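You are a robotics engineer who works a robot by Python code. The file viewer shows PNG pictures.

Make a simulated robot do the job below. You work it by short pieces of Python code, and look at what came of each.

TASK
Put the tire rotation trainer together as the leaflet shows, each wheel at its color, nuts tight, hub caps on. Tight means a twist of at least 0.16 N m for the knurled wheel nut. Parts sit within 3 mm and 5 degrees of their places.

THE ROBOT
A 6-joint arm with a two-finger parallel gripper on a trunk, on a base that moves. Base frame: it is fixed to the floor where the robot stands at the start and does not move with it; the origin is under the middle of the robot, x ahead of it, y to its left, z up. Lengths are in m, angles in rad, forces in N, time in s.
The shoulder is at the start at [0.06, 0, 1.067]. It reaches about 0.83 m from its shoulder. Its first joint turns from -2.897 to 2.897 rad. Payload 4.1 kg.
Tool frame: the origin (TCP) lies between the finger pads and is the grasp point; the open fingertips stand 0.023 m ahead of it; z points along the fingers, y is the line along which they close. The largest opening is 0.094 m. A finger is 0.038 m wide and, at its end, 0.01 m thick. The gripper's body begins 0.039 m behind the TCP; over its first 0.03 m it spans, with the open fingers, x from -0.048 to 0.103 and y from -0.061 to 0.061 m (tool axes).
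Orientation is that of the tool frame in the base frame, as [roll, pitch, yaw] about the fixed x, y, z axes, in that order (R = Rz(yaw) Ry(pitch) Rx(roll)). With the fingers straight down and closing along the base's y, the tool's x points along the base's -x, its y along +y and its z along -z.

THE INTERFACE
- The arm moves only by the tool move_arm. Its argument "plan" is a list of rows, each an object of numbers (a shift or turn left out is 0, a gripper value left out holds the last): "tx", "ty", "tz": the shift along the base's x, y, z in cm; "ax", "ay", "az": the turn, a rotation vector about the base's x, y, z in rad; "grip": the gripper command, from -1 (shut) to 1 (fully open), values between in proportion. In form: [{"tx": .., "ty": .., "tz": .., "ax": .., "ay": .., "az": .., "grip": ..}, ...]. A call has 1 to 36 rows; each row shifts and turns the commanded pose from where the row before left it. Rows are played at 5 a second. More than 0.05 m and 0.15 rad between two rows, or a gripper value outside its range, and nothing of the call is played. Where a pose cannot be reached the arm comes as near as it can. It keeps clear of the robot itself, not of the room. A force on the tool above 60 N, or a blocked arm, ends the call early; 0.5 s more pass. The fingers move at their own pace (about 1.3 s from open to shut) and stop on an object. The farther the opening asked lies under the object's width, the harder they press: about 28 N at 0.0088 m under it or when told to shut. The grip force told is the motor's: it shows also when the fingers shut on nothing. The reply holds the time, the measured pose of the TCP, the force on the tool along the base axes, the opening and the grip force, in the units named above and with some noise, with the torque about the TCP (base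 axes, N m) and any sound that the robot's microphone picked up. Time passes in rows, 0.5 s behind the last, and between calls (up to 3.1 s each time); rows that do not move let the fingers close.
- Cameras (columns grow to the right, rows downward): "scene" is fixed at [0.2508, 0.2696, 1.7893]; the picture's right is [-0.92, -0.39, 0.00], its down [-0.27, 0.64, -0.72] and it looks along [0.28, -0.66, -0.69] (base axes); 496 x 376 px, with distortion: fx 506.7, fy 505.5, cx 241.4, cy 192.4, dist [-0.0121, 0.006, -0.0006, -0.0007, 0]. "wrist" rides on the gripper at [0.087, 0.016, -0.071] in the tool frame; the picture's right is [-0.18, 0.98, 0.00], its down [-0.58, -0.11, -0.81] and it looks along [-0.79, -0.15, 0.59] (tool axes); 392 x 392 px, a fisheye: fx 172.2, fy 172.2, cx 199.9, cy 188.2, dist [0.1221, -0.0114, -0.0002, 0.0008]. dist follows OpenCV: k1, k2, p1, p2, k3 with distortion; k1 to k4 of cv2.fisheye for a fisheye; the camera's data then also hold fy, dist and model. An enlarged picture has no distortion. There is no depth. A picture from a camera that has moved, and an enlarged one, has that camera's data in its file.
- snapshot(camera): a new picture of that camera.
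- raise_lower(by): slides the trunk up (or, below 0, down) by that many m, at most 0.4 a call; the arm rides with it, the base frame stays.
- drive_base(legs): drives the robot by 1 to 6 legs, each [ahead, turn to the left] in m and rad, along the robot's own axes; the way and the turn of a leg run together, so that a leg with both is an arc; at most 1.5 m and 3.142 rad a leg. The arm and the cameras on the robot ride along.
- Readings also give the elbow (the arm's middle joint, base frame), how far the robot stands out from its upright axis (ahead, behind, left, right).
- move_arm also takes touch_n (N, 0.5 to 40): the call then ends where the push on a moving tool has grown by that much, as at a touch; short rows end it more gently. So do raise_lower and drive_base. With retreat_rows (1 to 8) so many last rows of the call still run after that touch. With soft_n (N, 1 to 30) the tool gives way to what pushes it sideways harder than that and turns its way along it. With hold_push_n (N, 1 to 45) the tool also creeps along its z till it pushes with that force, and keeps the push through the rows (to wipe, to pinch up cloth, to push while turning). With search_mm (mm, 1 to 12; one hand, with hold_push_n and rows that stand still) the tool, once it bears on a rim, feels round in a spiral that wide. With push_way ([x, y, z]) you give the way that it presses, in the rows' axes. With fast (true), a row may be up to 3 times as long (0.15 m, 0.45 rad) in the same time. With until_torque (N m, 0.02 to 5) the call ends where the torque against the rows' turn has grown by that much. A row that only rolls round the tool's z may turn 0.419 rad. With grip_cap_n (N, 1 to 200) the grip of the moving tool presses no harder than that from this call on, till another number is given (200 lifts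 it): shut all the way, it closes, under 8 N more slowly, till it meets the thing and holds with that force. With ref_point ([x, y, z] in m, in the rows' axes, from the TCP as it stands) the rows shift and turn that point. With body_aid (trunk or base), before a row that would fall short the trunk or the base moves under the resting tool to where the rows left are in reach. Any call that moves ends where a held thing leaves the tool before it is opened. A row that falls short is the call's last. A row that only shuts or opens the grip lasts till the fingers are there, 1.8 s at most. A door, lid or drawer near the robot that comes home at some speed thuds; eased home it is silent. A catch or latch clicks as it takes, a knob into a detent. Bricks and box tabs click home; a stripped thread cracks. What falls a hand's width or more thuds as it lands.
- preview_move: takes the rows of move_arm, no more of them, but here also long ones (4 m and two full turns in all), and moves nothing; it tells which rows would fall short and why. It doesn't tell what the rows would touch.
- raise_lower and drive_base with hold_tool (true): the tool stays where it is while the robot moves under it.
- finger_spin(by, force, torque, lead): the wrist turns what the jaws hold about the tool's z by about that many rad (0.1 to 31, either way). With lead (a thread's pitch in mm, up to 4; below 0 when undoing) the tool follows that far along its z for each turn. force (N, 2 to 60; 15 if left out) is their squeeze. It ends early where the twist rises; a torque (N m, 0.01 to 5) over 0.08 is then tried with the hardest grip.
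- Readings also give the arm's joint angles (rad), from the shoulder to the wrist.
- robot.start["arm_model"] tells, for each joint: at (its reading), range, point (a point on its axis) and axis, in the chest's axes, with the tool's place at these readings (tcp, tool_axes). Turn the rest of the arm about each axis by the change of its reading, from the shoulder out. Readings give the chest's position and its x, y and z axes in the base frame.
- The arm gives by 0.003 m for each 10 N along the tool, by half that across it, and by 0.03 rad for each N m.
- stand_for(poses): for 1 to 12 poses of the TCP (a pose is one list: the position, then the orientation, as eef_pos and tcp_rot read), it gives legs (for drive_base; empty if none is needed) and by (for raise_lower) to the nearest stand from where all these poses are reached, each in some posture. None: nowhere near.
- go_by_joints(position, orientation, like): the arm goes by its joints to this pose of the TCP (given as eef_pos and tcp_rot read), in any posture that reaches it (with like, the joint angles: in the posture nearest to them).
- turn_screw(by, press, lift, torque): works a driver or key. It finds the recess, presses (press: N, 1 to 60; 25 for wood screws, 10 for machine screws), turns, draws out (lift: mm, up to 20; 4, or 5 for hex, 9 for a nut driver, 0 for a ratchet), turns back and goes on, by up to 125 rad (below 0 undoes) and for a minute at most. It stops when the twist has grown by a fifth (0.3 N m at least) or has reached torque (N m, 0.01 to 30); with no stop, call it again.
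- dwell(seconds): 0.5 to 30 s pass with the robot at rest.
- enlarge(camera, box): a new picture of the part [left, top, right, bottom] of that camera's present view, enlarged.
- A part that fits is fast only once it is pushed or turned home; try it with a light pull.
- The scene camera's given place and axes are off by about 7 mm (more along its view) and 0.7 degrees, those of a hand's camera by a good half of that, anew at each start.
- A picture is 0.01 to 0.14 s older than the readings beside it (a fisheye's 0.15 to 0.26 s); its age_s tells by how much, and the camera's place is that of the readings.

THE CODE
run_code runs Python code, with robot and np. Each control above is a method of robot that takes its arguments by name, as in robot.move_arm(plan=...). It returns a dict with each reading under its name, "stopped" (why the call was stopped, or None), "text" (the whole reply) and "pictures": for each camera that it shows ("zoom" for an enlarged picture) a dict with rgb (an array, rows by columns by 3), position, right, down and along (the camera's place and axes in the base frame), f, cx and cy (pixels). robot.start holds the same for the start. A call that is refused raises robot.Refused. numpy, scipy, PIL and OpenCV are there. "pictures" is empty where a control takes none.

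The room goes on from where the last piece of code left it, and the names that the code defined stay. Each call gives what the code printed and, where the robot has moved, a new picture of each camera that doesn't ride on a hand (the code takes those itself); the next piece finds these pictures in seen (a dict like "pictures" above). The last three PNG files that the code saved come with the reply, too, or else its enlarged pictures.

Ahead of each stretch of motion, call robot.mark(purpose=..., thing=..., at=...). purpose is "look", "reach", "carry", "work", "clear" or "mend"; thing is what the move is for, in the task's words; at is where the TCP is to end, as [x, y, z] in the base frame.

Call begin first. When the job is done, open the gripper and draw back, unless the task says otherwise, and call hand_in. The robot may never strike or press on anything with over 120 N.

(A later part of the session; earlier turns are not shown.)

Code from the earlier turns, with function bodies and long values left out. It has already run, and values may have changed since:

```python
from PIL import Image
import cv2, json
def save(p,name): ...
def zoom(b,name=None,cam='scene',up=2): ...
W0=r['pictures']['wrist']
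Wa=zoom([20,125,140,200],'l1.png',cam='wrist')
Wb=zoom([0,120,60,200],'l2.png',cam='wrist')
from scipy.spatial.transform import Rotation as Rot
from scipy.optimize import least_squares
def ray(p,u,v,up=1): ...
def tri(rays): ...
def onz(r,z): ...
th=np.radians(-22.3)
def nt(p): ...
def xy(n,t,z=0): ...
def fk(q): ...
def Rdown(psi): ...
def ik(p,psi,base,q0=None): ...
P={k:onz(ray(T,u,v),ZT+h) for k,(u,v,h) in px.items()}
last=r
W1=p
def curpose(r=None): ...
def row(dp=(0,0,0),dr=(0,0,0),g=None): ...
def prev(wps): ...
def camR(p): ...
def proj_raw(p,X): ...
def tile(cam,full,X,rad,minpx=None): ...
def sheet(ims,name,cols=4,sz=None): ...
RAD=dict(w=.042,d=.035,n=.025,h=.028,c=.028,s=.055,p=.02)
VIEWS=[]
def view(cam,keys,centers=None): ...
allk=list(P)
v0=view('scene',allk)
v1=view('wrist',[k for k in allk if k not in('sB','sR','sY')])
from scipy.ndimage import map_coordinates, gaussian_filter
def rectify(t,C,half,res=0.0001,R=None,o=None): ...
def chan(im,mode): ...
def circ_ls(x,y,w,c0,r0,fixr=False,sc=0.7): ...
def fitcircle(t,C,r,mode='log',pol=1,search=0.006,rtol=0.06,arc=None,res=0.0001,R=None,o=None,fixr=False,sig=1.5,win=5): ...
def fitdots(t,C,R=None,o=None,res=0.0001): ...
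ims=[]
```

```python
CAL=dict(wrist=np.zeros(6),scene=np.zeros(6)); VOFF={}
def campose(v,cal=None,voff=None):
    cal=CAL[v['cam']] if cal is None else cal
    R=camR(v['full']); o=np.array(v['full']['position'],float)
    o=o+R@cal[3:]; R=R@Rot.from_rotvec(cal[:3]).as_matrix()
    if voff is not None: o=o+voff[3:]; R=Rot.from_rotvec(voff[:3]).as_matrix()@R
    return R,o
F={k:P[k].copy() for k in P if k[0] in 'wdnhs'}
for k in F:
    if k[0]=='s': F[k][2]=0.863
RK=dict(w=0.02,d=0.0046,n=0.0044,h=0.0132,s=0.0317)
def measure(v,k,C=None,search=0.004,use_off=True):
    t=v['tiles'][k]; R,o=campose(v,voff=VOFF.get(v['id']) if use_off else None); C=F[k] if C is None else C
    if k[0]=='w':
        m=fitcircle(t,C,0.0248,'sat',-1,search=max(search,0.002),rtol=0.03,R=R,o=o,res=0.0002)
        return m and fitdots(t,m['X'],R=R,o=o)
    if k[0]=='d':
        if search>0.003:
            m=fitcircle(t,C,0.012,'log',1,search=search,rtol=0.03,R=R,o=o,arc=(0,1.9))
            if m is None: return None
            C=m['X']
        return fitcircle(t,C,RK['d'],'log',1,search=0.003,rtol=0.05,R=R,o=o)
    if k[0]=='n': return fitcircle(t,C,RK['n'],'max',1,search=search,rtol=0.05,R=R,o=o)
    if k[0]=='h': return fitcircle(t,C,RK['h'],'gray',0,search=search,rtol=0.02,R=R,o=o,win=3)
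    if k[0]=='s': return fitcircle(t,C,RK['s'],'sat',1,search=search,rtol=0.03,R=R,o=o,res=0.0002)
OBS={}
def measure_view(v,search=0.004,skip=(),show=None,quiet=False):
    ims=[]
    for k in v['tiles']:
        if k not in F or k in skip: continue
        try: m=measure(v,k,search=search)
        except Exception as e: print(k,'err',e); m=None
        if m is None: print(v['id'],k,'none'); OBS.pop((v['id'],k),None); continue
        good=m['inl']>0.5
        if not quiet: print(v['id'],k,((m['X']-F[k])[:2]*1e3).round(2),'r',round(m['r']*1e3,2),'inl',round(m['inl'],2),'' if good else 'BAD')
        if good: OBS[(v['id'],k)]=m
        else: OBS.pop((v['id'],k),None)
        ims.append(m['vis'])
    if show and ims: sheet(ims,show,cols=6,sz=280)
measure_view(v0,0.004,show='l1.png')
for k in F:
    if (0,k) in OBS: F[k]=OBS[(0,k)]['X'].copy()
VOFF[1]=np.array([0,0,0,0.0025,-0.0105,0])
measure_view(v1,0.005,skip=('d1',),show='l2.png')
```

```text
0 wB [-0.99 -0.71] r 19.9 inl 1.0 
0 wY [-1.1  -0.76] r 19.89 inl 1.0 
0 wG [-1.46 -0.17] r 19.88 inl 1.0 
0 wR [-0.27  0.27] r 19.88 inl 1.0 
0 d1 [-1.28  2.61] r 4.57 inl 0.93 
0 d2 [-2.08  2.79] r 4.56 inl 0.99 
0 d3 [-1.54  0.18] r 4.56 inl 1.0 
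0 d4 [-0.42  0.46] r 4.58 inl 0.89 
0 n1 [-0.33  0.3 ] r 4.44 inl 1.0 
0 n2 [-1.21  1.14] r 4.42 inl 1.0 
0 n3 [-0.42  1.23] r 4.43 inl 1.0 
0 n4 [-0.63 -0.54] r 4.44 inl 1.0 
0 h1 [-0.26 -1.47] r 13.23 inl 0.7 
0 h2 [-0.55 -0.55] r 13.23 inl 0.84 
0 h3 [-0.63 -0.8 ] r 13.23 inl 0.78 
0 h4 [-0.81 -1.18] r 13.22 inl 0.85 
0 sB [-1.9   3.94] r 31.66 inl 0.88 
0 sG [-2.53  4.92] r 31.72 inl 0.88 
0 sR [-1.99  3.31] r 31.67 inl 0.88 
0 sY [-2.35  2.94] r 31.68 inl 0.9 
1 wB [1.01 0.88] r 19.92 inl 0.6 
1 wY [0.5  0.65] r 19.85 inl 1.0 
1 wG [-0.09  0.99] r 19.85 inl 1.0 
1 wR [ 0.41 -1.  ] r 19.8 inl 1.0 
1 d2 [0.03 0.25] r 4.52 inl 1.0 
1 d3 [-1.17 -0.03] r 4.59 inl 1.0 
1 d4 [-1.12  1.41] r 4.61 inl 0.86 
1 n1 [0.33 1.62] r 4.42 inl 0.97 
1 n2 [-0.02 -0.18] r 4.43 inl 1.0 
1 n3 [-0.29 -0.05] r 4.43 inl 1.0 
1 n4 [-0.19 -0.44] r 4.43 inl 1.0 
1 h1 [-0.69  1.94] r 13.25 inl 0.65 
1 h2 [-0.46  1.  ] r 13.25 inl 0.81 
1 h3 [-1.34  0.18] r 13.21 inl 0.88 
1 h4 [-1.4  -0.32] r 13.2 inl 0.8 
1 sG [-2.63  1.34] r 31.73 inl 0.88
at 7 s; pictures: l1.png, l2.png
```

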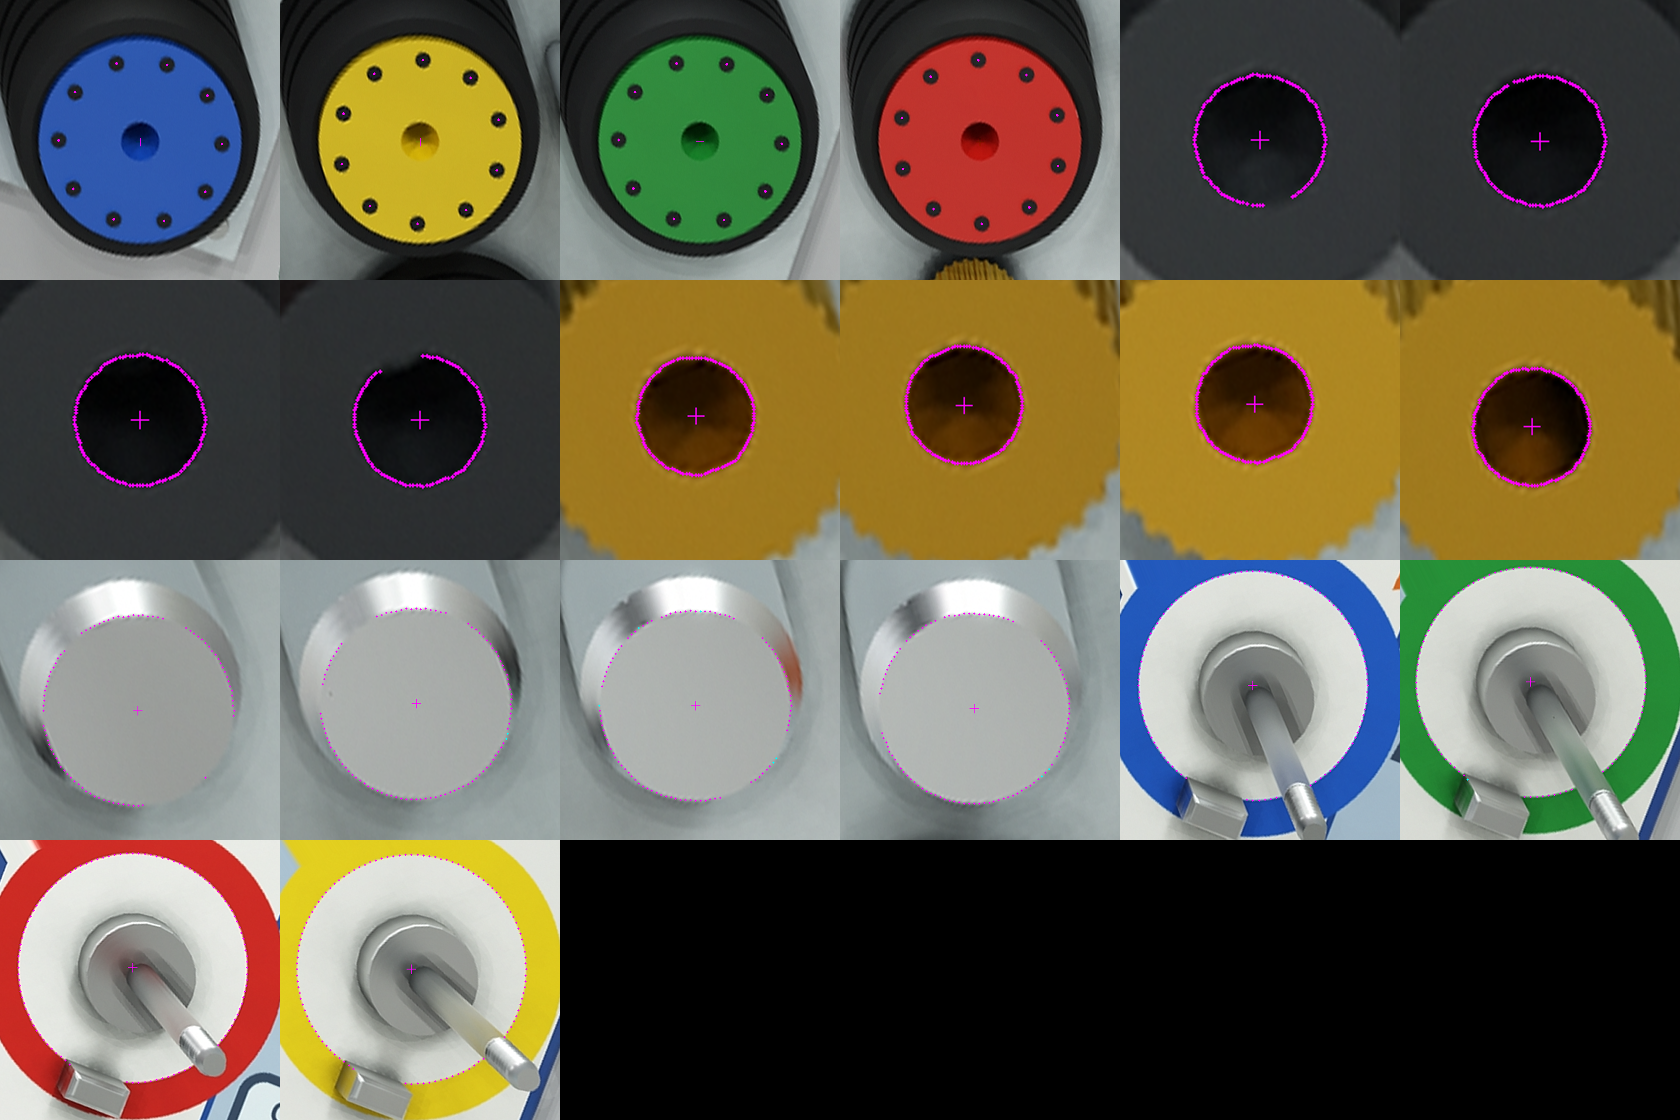

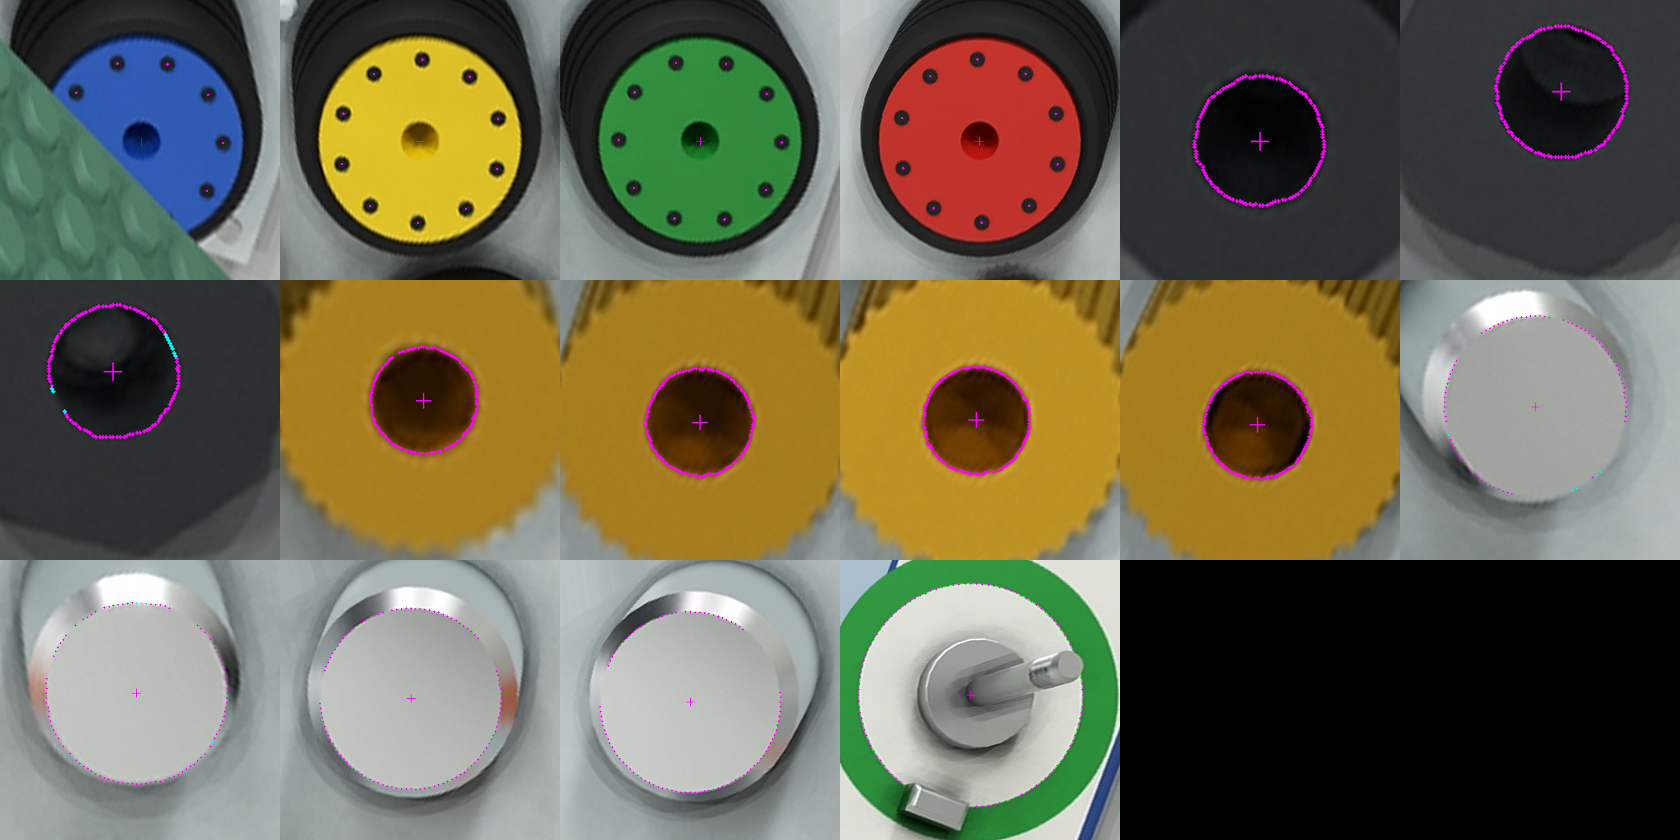

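```python
v2=dict(cam='wrist',full=W0,tiles={'sB':Wa,'sG':Wa,'sR':Wa,'wG':Wb,'wY':Wb,'d4':Wb,'n1':Wb,'h1':Wb,'h2':Wb,'h3':Wb},read=robot.start,id=2); VIEWS.append(v2)
measure_view(v2,0.005,show='l1.png')
ZK=dict(w=0.8766,d=0.868,n=0.866,h=0.872,s=0.863)
ZPRIOR={}
def BA(verbose=True,sp=0.0005,sr=0.001):
    keys=sorted({k for _,k in OBS}); kinds=sorted({k[0] for k in keys}); wv=sorted({i for i,_ in OBS if VIEWS[i]['cam']=='wrist'})
    nk=len(keys); ob=list(OBS.items())
    vi=sorted({i for i,_ in OBS}); 
    oi=np.array([vi.index(i) for (i,k),m in ob]); ok_=np.array([keys.index(k) for (i,k),m in ob]); D=np.array([m['d'] for _,m in ob]); ANG=np.array([m['ang'] for _,m in ob])
    kk=np.array([kinds.index(k[0]) for k in keys]); SG=np.array([m.get('sg',0.00006 if k[0] in'ws' else 0.0001)*(4 if i==2 else 1) for (i,k),m in ob])
    R0={i:camR(VIEWS[i]['full']) for i in vi}; O0={i:np.array(VIEWS[i]['full']['position']) for i in vi}
    x0=np.r_[CAL['wrist'],CAL['scene'],np.ravel([F[k][:2] for k in keys]),[ZK[k] for k in kinds],[RK[k] for k in kinds],np.zeros(6*len(wv))]
    a0=12+2*nk; a1=a0+len(kinds); a2=a1+len(kinds)
    def res(x,full=False):
        X=np.c_[x[12:a0].reshape(-1,2),x[a0:a1][kk]]; Rs=[];Os=[]
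        for i in vi:
            c=x[:6] if VIEWS[i]['cam']=='wrist' else x[6:12]
            o=O0[i]+R0[i]@c[3:]; R=R0[i]@Rot.from_rotvec(c[:3]).as_matrix()
            if i in wv:
                f=x[a2+6*wv.index(i):][:6]; o=o+f[3:]; R=Rot.from_rotvec(f[:3]).as_matrix()@R
            Rs.append(R);Os.append(o)
        Rs=np.array(Rs)[oi];Os=np.array(Os)[oi]; dw=np.einsum('nij,nj->ni',Rs,D); V=X[ok_]-Os
        e=np.cross(dw,V); er=ANG*np.linalg.norm(V,axis=1)-x[a1:a2][kk][ok_]
        if full: return e,er
        pr=np.r_[x[:3]/0.005,x[3:6]/0.003,x[6:9]/0.009,x[9:12]/0.007,(x[a2:].reshape(-1,6)/np.r_[[sr]*3,[sp]*3]).ravel(),[(x[a0+kinds.index(k)]-z)/s for k,(z,s) in ZPRIOR.items() if k in kinds]]
        rr=np.r_[(e/SG[:,None]).ravel(),er/SG*1.5]
        return np.r_[np.sign(rr)*np.sqrt(2*9*(np.sqrt(1+rr**2/9)-1)),pr]
    s=least_squares(res,x0,x_scale=1e-3); x=s.x
    CAL['wrist']=x[:6].copy();CAL['scene']=x[6:12].copy()
    for j,k in enumerate(kinds): ZK[k]=x[a0+j]; RK[k]=x[a1+j]
    for k in F: F[k][2]=ZK[k[0]]
    for j,k in enumerate(keys): F[k][:2]=x[12+2*j:14+2*j]
    for j,i in enumerate(wv): VOFF[i]=x[a2+6*j:a2+6*j+6].copy()
    sd=np.sqrt(np.diag(np.linalg.inv(s.jac.T@s.jac)))
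    e,er=res(x,True)
    if verbose:
        print('wrist',(x[:6]*1e3).round(2),'sd',(sd[:6]*1e3).round(2)); print('scene',(x[6:12]*1e3).round(2),'sd',(sd[6:12]*1e3).round(2))
        print('z',{k:round(float(ZK[k]),5) for k in kinds},(sd[a0:a1]*1e3).round(2),'r',{k:round(float(RK[k])*1e3,2) for k in kinds},'xy sd',(sd[12:14]*1e3).round(2))
        for i in wv[-8:]: print(' view',i,(VOFF[i]*1e3).round(2))
        en=np.linalg.norm(e,axis=1)*1e3; print('rms',en.mean().round(3),[(ob[j][0],round(float(en[j]),2)) for j in np.argsort(-en)[:5]])
BA()
for k in F: print(k,F[k],nt(F[k]))
```

```text
2 sB [-1.5  -1.34] r 31.89 inl 0.42 BAD
2 sG [-0.3  -0.34] r 32.18 inl 0.45 BAD
2 sR [-2.55 -1.51] r 31.39 inl 0.28 BAD
2 wG none
2 wY none
2 d4 [ 1.06 -3.03] r 4.28 inl 0.63 
2 n1 [ 2.2  -3.41] r 4.37 inl 0.72 
2 h1 [ 1.41 -2.8 ] r 12.95 inl 0.41 BAD
2 h2 [ 1.4  -3.04] r 13.4 inl 0.39 BAD
2 h3 [ 0.73 -3.24] r 13.22 inl 0.42 BAD
wrist [ 5.05 -0.51 -0.32  0.81  1.37  0.7 ] sd [1.73 2.47 2.11 2.58 2.61 2.7 ]
scene [-5.23 -4.27 -5.87  5.03  0.04  5.36] sd [1.35 2.37 2.24 3.04 2.78 4.67]
z {'d': 0.87491, 'h': 0.87852, 'n': 0.87296, 's': 0.86931, 'w': 0.88099} [3.79 3.76 3.88 3.69 3.8 ] r {'d': 4.49, 'h': 13.0, 'n': 4.35, 's': 31.23, 'w': 19.59} xy sd [3.18 3.46]
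 view 1 [-0.09  0.37 -0.37 -0.03 -0.02  0.1 ]
 view 2 [ 0.34  0.02  0.36  0.04  0.05 -0.08]
rms 0.021 [((2, 'n1'), 0.14), ((2, 'd4'), 0.12), ((0, 'h2'), 0.04), ((0, 'h1'), 0.04), ((1, 'h1'), 0.03)]
wB [ 0.5565 -0.875   0.881 ] [ 0.8469 -0.5983  0.881 ]
wY [ 0.5412 -0.7948  0.881 ] [ 0.8023 -0.53    0.881 ]
wG [ 0.608  -0.7231  0.881 ] [ 0.8369 -0.4383  0.881 ]
wR [ 0.389  -0.7058  0.881 ] [ 0.6277 -0.5054  0.881 ]
d1 [ 0.4834 -0.85    0.8749] [ 0.7698 -0.6029  0.8749]
d2 [ 0.4342 -0.807   0.8749] [ 0.7079 -0.5819  0.8749]
d3 [ 0.4094 -0.6307  0.8749] [ 0.6181 -0.4282  0.8749]
d4 [ 0.5606 -0.6223  0.8749] [ 0.7548 -0.363   0.8749]
n1 [ 0.5944 -0.8104  0.873 ] [ 0.8575 -0.5243  0.873 ]
n2 [ 0.3772 -0.8141  0.873 ] [ 0.6579 -0.6101  0.873 ]
n3 [ 0.3905 -0.7671  0.873 ] [ 0.6524 -0.5615  0.873 ]
n4 [ 0.3434 -0.7764  0.873 ] [ 0.6123 -0.588   0.873 ]
h1 [ 0.6373 -0.6474  0.8785] [ 0.8353 -0.3572  0.8785]
h2 [ 0.5388 -0.7072  0.8785] [ 0.7668 -0.4499  0.8785]
h3 [ 0.4541 -0.5848  0.8785] [ 0.6421 -0.3688  0.8785]
h4 [ 0.407  -0.5703  0.8785] [ 0.5929 -0.3732  0.8785]
sB [ 0.5029 -0.3459  0.8693] [ 0.5965 -0.1292  0.8693]
sG [ 0.6488 -0.4013  0.8693] [ 0.7525 -0.1251  0.8693]
sR [ 0.5844 -0.1304  0.8693] [0.5902 0.1011 0.8693]
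sY [ 0.7306 -0.1858  0.8693] [0.7464 0.1053 0.8693]
at 7 s; pictures: l1.png
```

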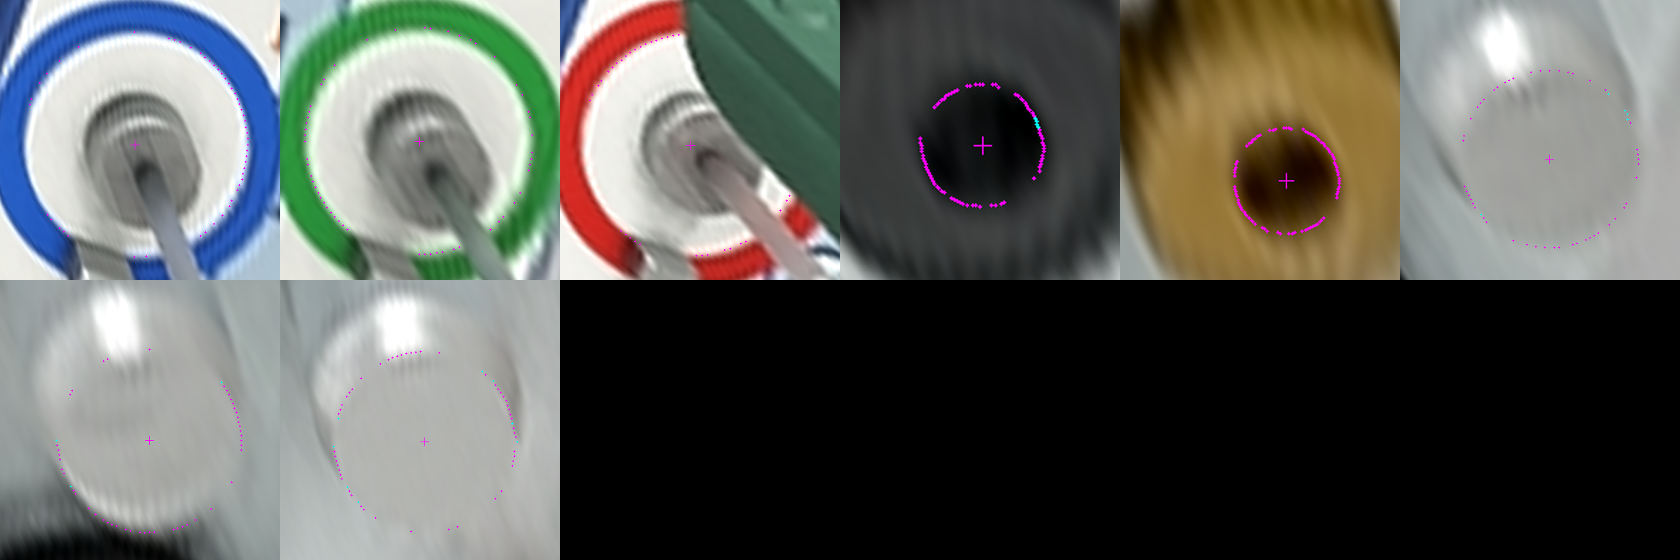

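```python
FL=zoom([85,140,165,230],None,cam='wrist'); FR=zoom([250,118,340,215],None,cam='wrist')
FS=zoom([220,70,310,150],'l2.png')
sheet([FL,FR],'l1.png',cols=2,sz=900)
p,R=curpose()
Rc=camR(W1); print('cam in tool',R.T@(W1['position']-p)); print(R.T@Rc)
p0,R0=curpose(robot.start); print(R0.T@(W0['position']-p0)); print(R0.T@camR(W0))
```

```text
cam in tool [ 0.0861  0.017  -0.0708]
[[-0.1819 -0.5795 -0.7944]
 [ 0.9833 -0.1079 -0.1465]
 [-0.0008 -0.8078  0.5895]]
[ 0.0868  0.0165 -0.0702]
[[-0.1838 -0.5819 -0.7922]
 [ 0.983  -0.1089 -0.1481]
 [-0.0001 -0.806   0.592 ]]
at 7 s; pictures: l2.png, l1.png
```

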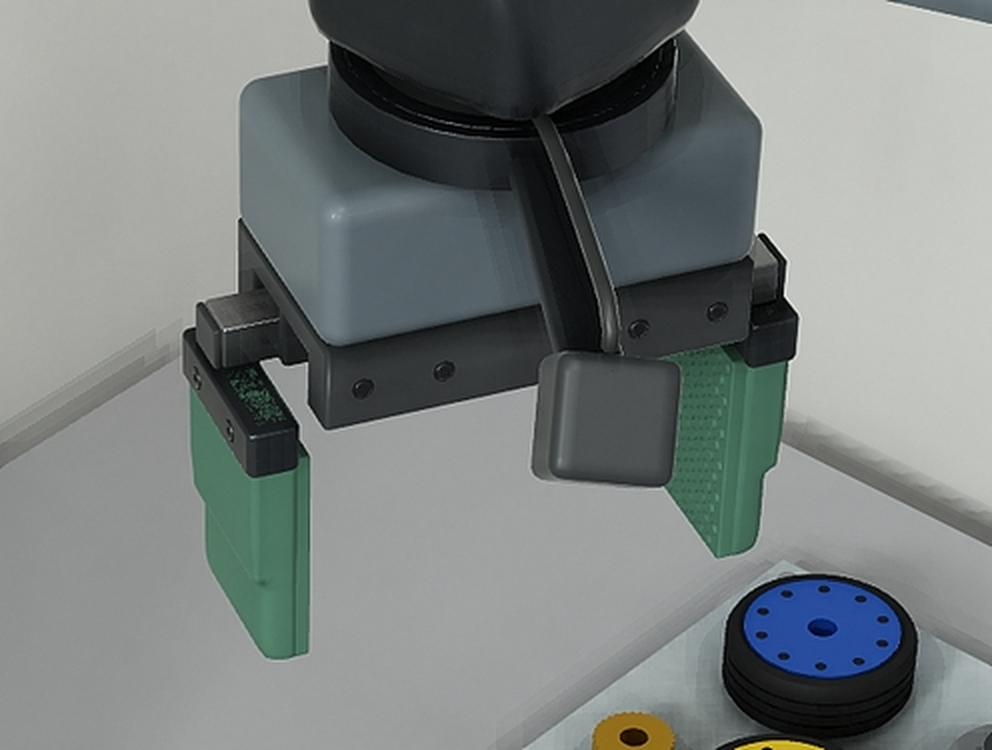

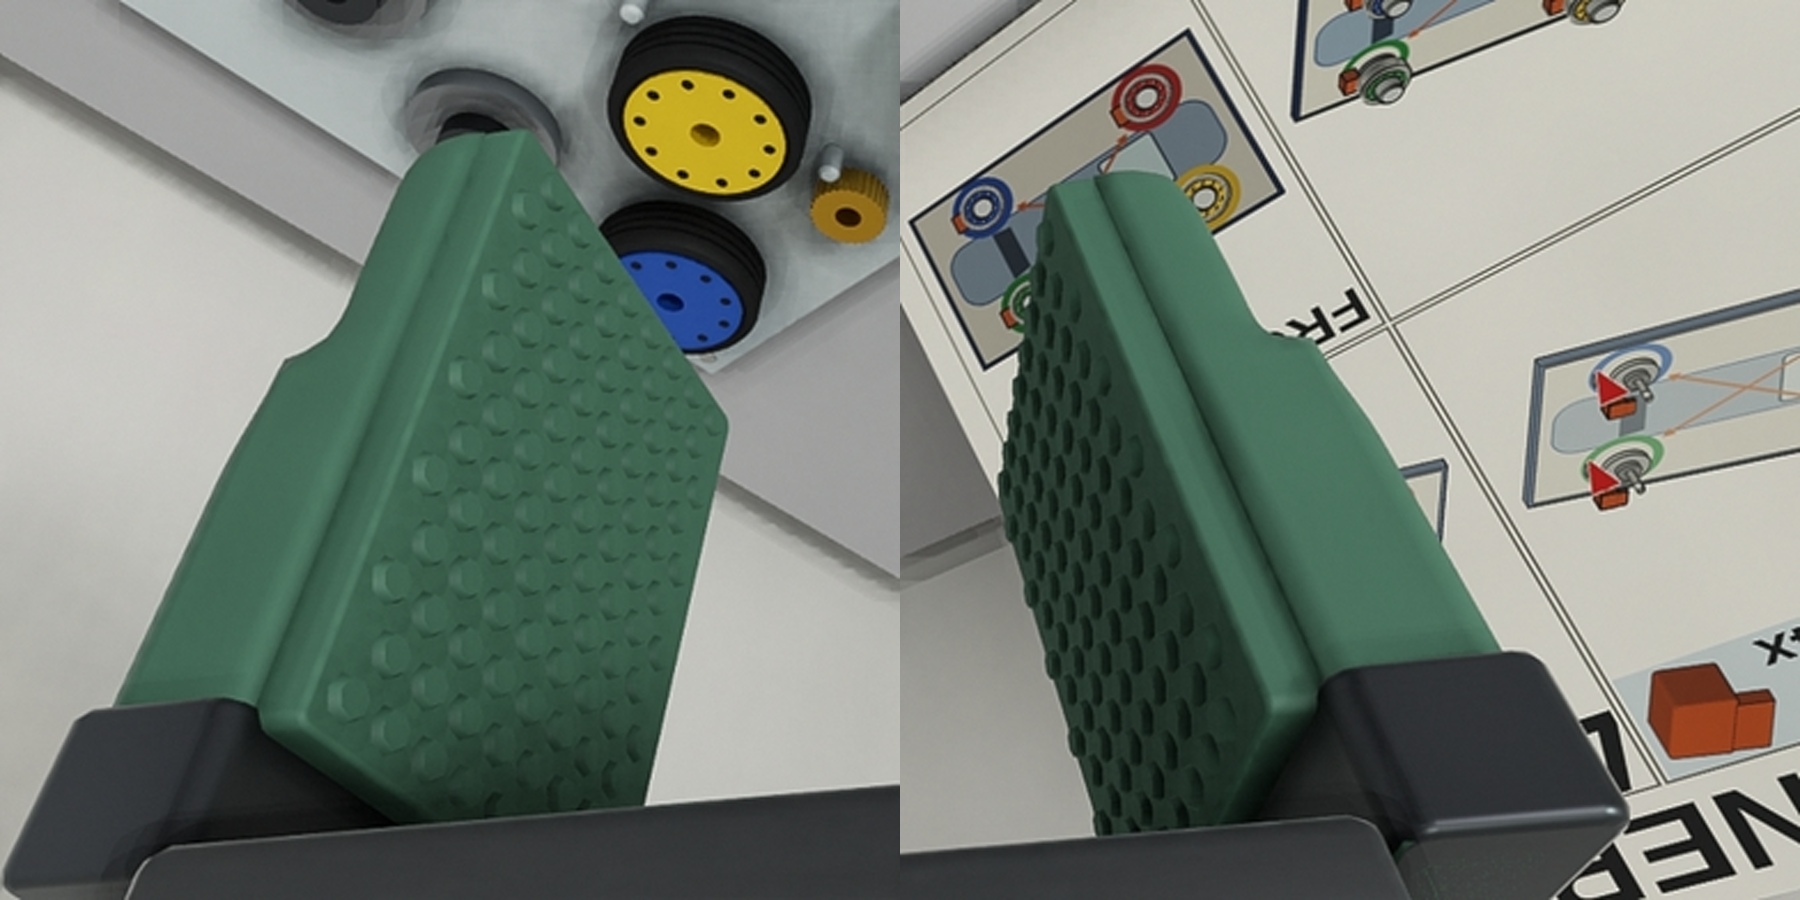

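```python
def psi_of(R): return np.arctan2(-R[1,0],-R[0,0])
CT=np.array([0.0866,0.0165,-0.0706]); CRt=Rot.from_matrix([R0.T@camR(W0),R.T@camR(W1)]).mean().as_matrix()
def g_of(w): return float(np.clip(w/0.047-1,-1,1))
CMD=dict(p=np.array(last['eef_pos'],float),psi=psi_of(curpose()[1]),w=0.094)
LOG=[]
def plan_path(wps,blend=0.03,v=0.04,wmax=0.14,ease=True,vend=None):
    """wps: list of (pos, psi or None, width or None[, blend]); returns list of absolute (p,psi,w)"""
    Q=[np.r_[CMD['p'],CMD['psi'],CMD['w']]]; B=[0]
    for w in wps:
        Q.append(np.r_[w[0],Q[-1][3] if w[1] is None else w[1],Q[-1][4] if w[2] is None else w[2]]); B.append(w[3] if len(w)>3 else blend)
    Q=np.array(Q); dense=[Q[0]]
    for i in range(1,len(Q)):
        if i<len(Q)-1 and B[i]>0:
            l1=np.linalg.norm(Q[i,:3]-Q[i-1,:3])+1e-9; l2=np.linalg.norm(Q[i+1,:3]-Q[i,:3])+1e-9
            a=Q[i]+(Q[i-1]-Q[i])*min(B[i]/l1,0.5 if i>1 else 1); b=Q[i]+(Q[i+1]-Q[i])*min(B[i]/l2,0.5 if i<len(Q)-2 else 1)
            s0=dense[-1].copy(); dense+=[s0+(a-s0)*t for t in np.linspace(0,1,40)[1:]]
            dense+=[(1-t)**2*a+2*t*(1-t)*Q[i]+t*t*b for t in np.linspace(0,1,30)[1:]]
        else:
            s0=dense[-1].copy(); dense+=[s0+(Q[i]-s0)*t for t in np.linspace(0,1,40)[1:]]
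    D=np.array(dense); dd=np.diff(D,axis=0)
    ds=np.maximum(np.linalg.norm(dd[:,:3],axis=1)/v,np.abs(dd[:,3])/wmax)+1e-9; S=np.r_[0,np.cumsum(ds)]; Ltot=S[-1]
    n=1
    while True:
        prof=np.array([min(1,(i+1)*0.4,(n-i)*0.33) for i in range(n)]) if ease else np.ones(n)
        if prof.sum()>=Ltot-1e-6: break
        n+=1
    s=np.cumsum(prof)/prof.sum()*Ltot
    return np.array([np.interp(s,S,D[:,j]) for j in range(5)]).T
def run_abs(A,grip=True,**kw):
    global last
    rows=[];p=CMD['p'].copy();ps=CMD['psi'];w=CMD['w']
    for a in A:
        g=None
        if grip and abs(a[4]-w)>1e-6: g=g_of(a[4])
        rows.append(row(a[:3]-p,(0,0,a[3]-ps),g)); p=a[:3].copy();ps=a[3];w=a[4]
    assert len(rows)<=36,len(rows)
    r=robot.move_arm(plan=rows,**kw); last=r
    pm,Rm=curpose()
    if r['stopped']: CMD.update(p=pm.copy(),psi=ps if all(abs(x['az'])<1e-9 for x in rows) else psi_of(Rm),w=w)
    else: CMD.update(p=p,psi=ps,w=w)
    LOG.append((dict(CMD),{k:r[k] for k in r if k not in('pictures',)}))
    tilt=Rot.from_matrix(Rm@Rdown(CMD['psi']).T).as_rotvec()
    print(f"t={r['time_s']} rows={len(rows)} pos={pm} -cmd={((pm-p)*1e3).round(1)} rot={(tilt*1e3).round(0)} F={r['ft_force']} T={r['wrist_torque']} w={r['grip_width']} gf={r['grasp_force']} stop={r['stopped']}")
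    extra=[l for l in r['text'].split('\n') if l.split(':')[0] not in ('time_s','eef_pos','tcp_rot','ft_force','wrist_torque','grip_width','grasp_force','joint angles','elbow','trunk travel left (down, up)','robot x, y, heading','stands out','chest position','chest axes')]
    if extra: print('   ',extra)
    return r
def move(wps,blend=0.03,v=0.04,wmax=0.14,ease=True,gripfirst=False,**kw):
    A=plan_path(wps,blend,v,wmax,ease)
    # one gripper order per stretch instead of a ramp
    tg=[w[2] for w in wps if w[2] is not None]
    if tg:
        ch=np.where(np.abs(np.diff(np.r_[CMD['w'],A[:,4]]))>1e-6)[0]
        if len(ch) and len(set(tg))==1: A[(0 if gripfirst else ch[0]):,4]=tg[-1]
    return run_abs(A,**kw)
def mark(purpose,thing,at): robot.mark(purpose=purpose,thing=thing,at=[round(float(x),4) for x in at])
tgt=np.array([0.553,-0.585,1.05])
mark('reach','brake disc',[*F['d4'][:2],0.893])
move([(tgt,-0.58,None)])
CEN=lambda keys:{k:(F[k]+([0,0,.012] if k[0]=='s' else 0) if k in F else P[k]+[-0.004,0.012,0.003]) for k in keys}
ks=[k for k in allk if k not in('sB','sR','sY','p1','p2')]
v3=view('wrist',ks,CEN(ks))
Image.fromarray(v3['full']['rgb']).resize((980,980),Image.LANCZOS).save('l2.png')
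measure_view(v3,0.006,show='l1.png')
```

```text
t=8.4 rows=6 pos=[ 0.5534 -0.585   1.0514] -cmd=[0.4 0.  1.4] rot=[1. 3. 0.] F=[0.6, -0.5, 0.5] T=[-0.01, -0.01, 0.03] w=0.094 gf=0.0 stop=None
    ["joints allow a turn about the tool's z of: [2.793, -3.142]"]
3 wB none
3 wY none
3 wG [-2.18  0.  ] r 19.46 inl 1.0 
3 wR [-1.57  0.18] r 19.57 inl 1.0 
3 d1 [-2.17  0.05] r 4.5 inl 0.99 
3 d2 [-1.93  0.04] r 4.49 inl 1.0 
3 d3 [-1.33  0.07] r 4.39 inl 1.0 
3 d4 [-1.6  -0.29] r 4.52 inl 0.87 
3 n1 [-0.78  5.  ] r 4.15 inl 0.31 BAD
3 n2 [-2.12  0.03] r 4.35 inl 1.0 
3 n3 [-1.86  0.03] r 4.36 inl 1.0 
3 n4 [-1.99  0.05] r 4.35 inl 1.0 
3 h1 [-2.15 -0.35] r 12.92 inl 0.76 
3 h2 [-1.8  -0.01] r 12.95 inl 0.87 
3 h3 [-1.19 -0.1 ] r 12.95 inl 0.93 
3 h4 [-1.02  0.02] r 12.98 inl 0.5 BAD
3 sG [-1.87 -1.98] r 30.99 inl 0.86
at 8 s; pictures: scene, l2.png, l1.png
```

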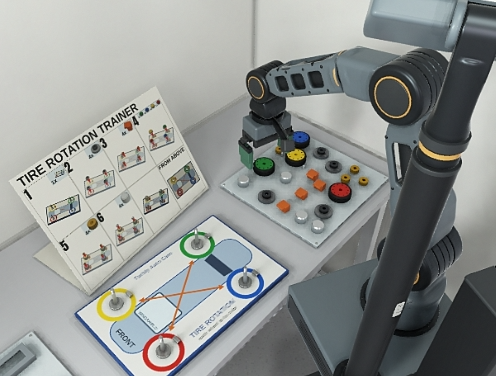

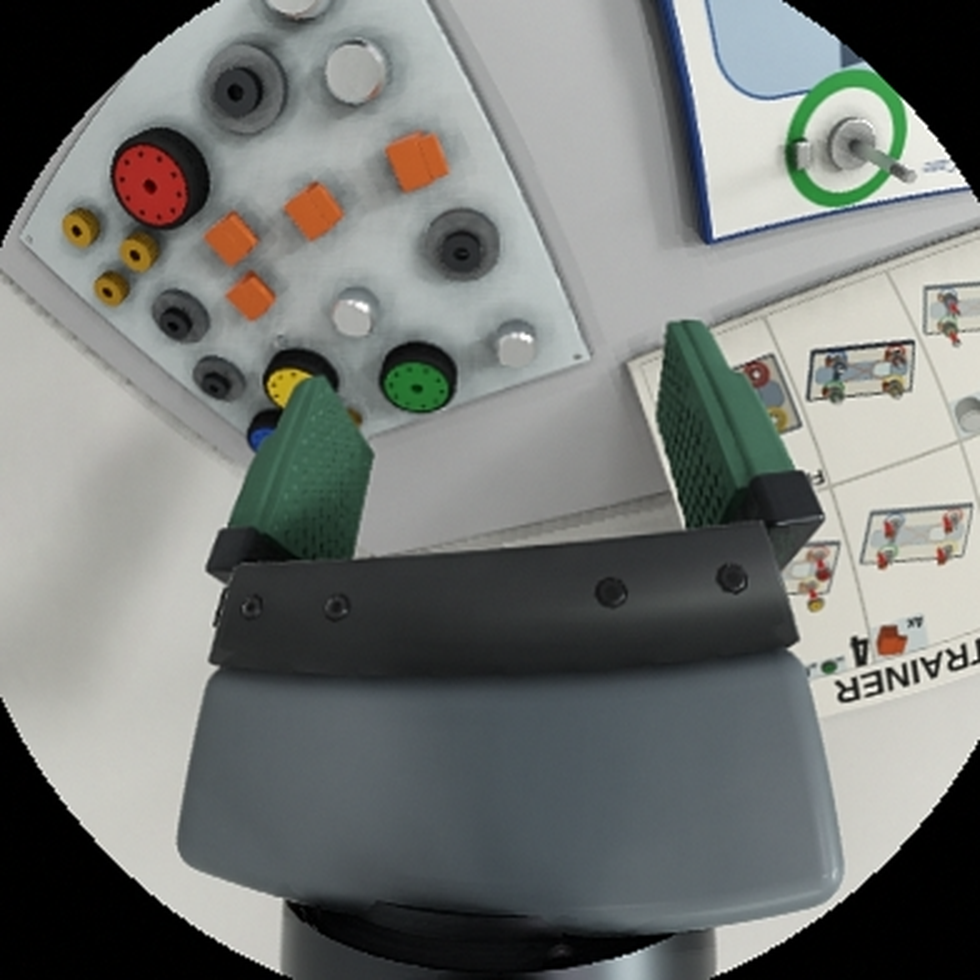

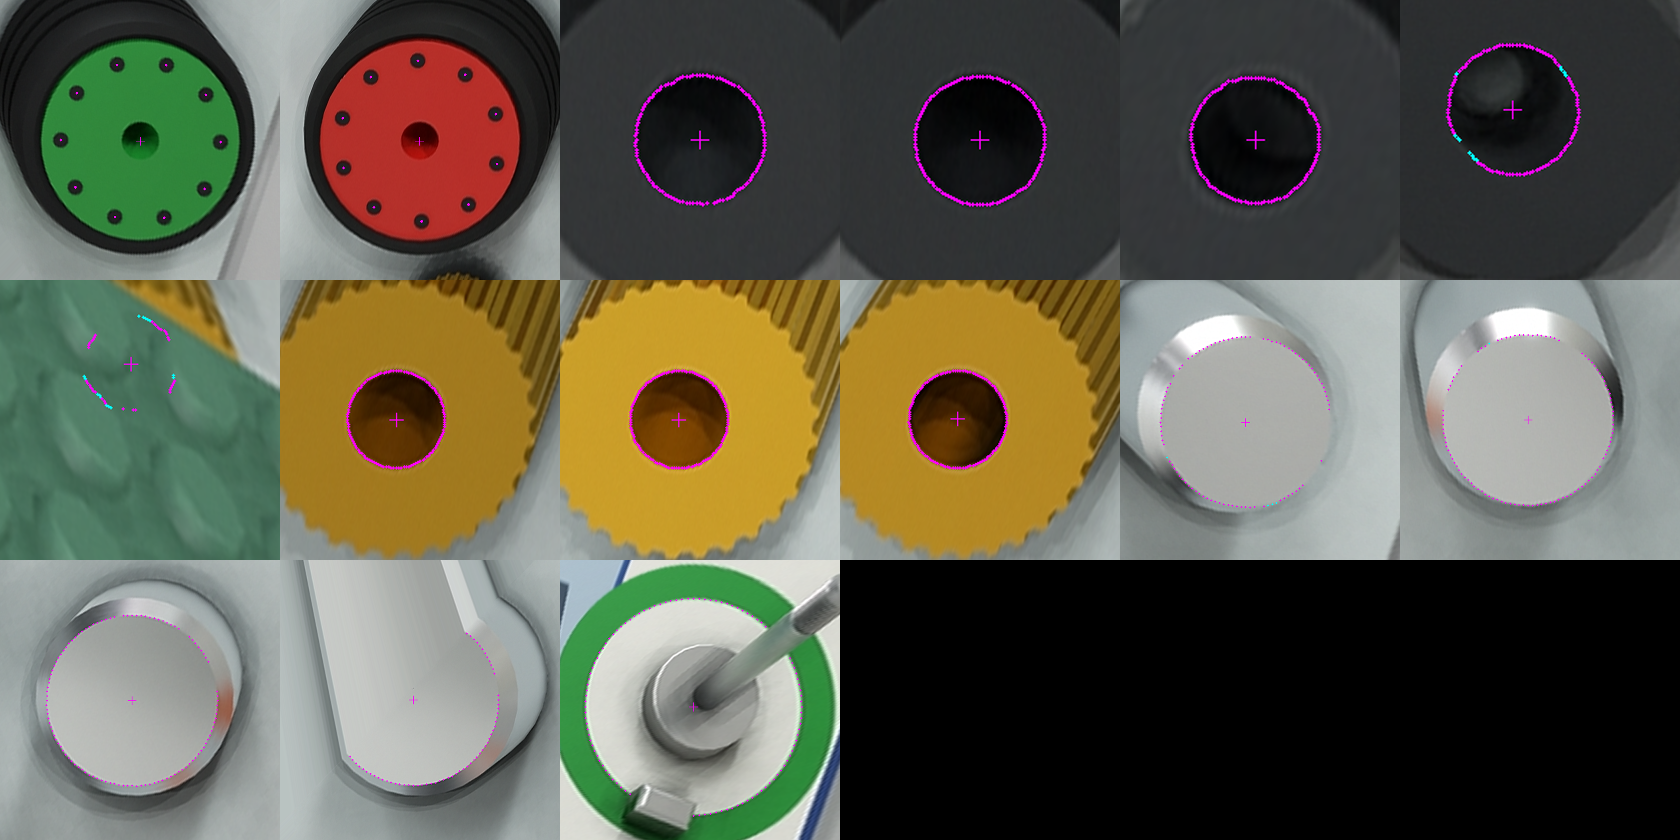

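```python
BA()
def camtool():
    c=CAL['wrist']; return CRt@Rot.from_rotvec(c[:3]).as_matrix(), CT+CRt@c[3:]
def projt(t,R,o,X):
    Xc=(np.atleast_2d(X)-o)@R; return np.c_[t['cx']+t['f']*Xc[:,0]/Xc[:,2],t['cy']+t['f']*Xc[:,1]/Xc[:,2]]
def draw(t,R,o,polys,up=2,col=(255,0,255)):
    im=cv2.resize(t['rgb'],None,fx=up,fy=up,interpolation=cv2.INTER_CUBIC)
    for q in polys:
        uv=(projt(t,R,o,q)+0.5)*up-0.5; cv2.polylines(im,[np.round(uv*16).astype(np.int32)],False,col,1,cv2.LINE_AA,4)
    return im
def pad(s,w=0.094): 
    y=s*w/2; return [np.array([[.019,y,.023],[-.019,y,.023],[-.019,y,-.023],[.019,y,-.023],[.019,y,.023],[.019,y+s*.01,.023],[.019,y+s*.01,0.005]])]
Rk,ok_=camtool()
sheet([draw(FL,Rk,ok_,pad(-1)),draw(FR,Rk,ok_,pad(1))],'l1.png',cols=2)
for k in F: print(k,F[k])
```

```text
wrist [ 4.17 -0.41  2.1   0.09  1.3   0.9 ] sd [1.25 1.76 1.62 1.94 2.46 2.24]
scene [-4.88 -2.32 -3.69  3.31  0.93  2.87] sd [1.01 1.71 1.7  2.33 2.53 3.73]
z {'d': 0.87323, 'h': 0.87681, 'n': 0.8713, 's': 0.86747, 'w': 0.87933} [3.14 3.12 3.18 3.09 3.14] r {'d': 4.5, 'h': 13.05, 'n': 4.36, 's': 31.33, 'w': 19.65} xy sd [2.18 2.33]
 view 1 [-0.63  1.78 -1.88 -0.11  0.07 -0.23]
 view 2 [ 0.09  0.02  0.07  0.01  0.06 -0.07]
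 view 3 [ 1.09 -1.48  1.74  0.11 -0.12  0.31]
rms 0.035 [((2, 'd4'), 0.26), ((2, 'n1'), 0.2), ((3, 'd4'), 0.07), ((1, 'n4'), 0.06), ((3, 'n2'), 0.06)]
wB [ 0.5552 -0.8771  0.8793]
wY [ 0.5401 -0.7966  0.8793]
wG [ 0.6073 -0.7249  0.8793]
wR [ 0.3876 -0.7067  0.8793]
d1 [ 0.4819 -0.8517  0.8732]
d2 [ 0.4326 -0.8085  0.8732]
d3 [ 0.4083 -0.6315  0.8732]
d4 [ 0.5601 -0.6235  0.8732]
n1 [ 0.5934 -0.8124  0.8713]
n2 [ 0.3754 -0.8153  0.8713]
n3 [ 0.3889 -0.7682  0.8713]
n4 [ 0.3416 -0.7774  0.8713]
h1 [ 0.6369 -0.6491  0.8768]
h2 [ 0.5379 -0.7087  0.8768]
h3 [ 0.4533 -0.5856  0.8768]
h4 [ 0.406  -0.5709  0.8768]
sB [ 0.5029 -0.3461  0.8675]
sG [ 0.6492 -0.402   0.8675]
sR [ 0.5853 -0.13    0.8675]
sY [ 0.7319 -0.1861  0.8675]
at 8 s; pictures: l1.png
```

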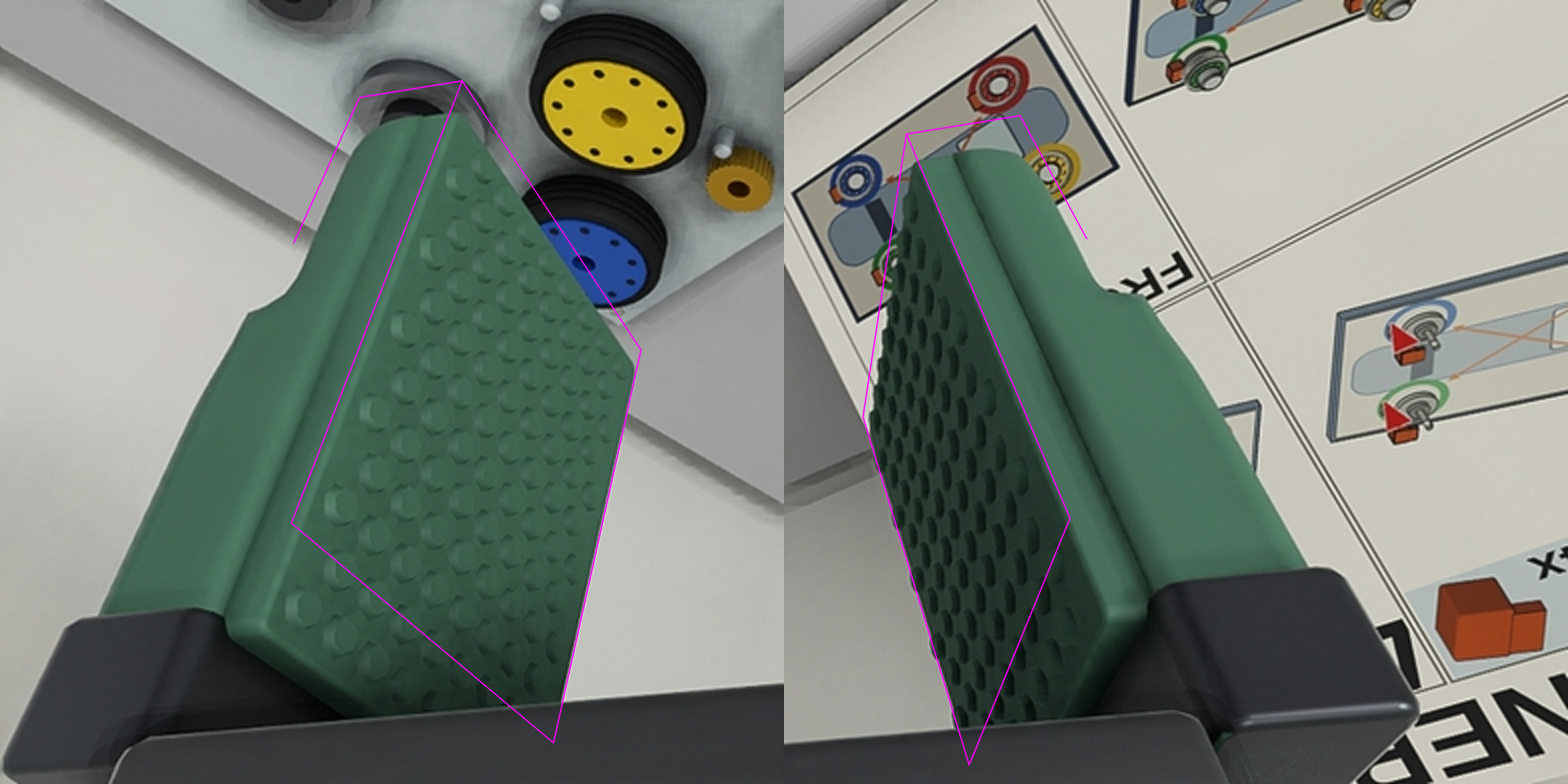

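```python
def dcam(t,u,v,up=2):
    u=(u+.5)/up-.5; v=(v+.5)/up-.5; d=np.array([(u-t['cx'])/t['f'],(v-t['cy'])/t['f'],1]); return d/np.linalg.norm(d)
e=0.0003; hw=0.047
FE=[]
def addl(t,pts,p0,dirn):
    for u,v in pts: FE.append((dcam(t,u,v),np.array(p0),np.array(dirn,float)))
addl(FL,[(470,124),(550,244),(630,362)],[0,-hw-e,.023-e],[1,0,0])
addl(FL,[(630,390),(564,690)],[-.019+e,-hw-e,0],[0,0,1])
addl(FL,[(425,117),(455,113)],[.019-e,0,.023-e],[0,1,0])
addl(FL,[(449,145),(272,612)],[.019-e,-hw-e,0],[0,0,1])
addl(FR,[(925-784,155),(950-784,153)],[.019-e,0,.023-e],[0,1,0])
addl(FR,[(925-784,190),(1110-784,600)],[.019-e,hw+e,0],[0,0,1])
addl(FR,[(874-784,450),(957-784,715)],[-.019+e,hw+e,0],[0,0,1])
def fres(c):
    R=CRt@Rot.from_rotvec(c[:3]).as_matrix(); o=CT+CRt@c[3:]; out=[]
    for d,p0,dn in FE:
        n=np.cross(R@d,dn); out.append((p0-o)@n/np.linalg.norm(n))
    return np.array(out)
c0=CAL['wrist'].copy()
s=least_squares(lambda c:np.r_[fres(c)/0.0003,(c[:3]-c0[:3])/0.002],c0,x_scale=1e-3)
print((s.x*1e3).round(2),(fres(s.x)*1e3).round(2),'cam in tool',CT+CRt@s.x[3:], 'was',camtool()[1])
```

```text
[ 4.74  0.15  3.3  -0.25 -0.9   1.54] [-0.12  0.02  0.06  0.27  0.21 -0.11 -0.18 -0.23 -0.17  0.21  0.04  0.22 -0.37  0.09 -0.04] cam in tool [ 0.0859  0.0161 -0.069 ] was [ 0.0851  0.0163 -0.0711]
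at 8 s; pictures: none, as the robot has not moved
```

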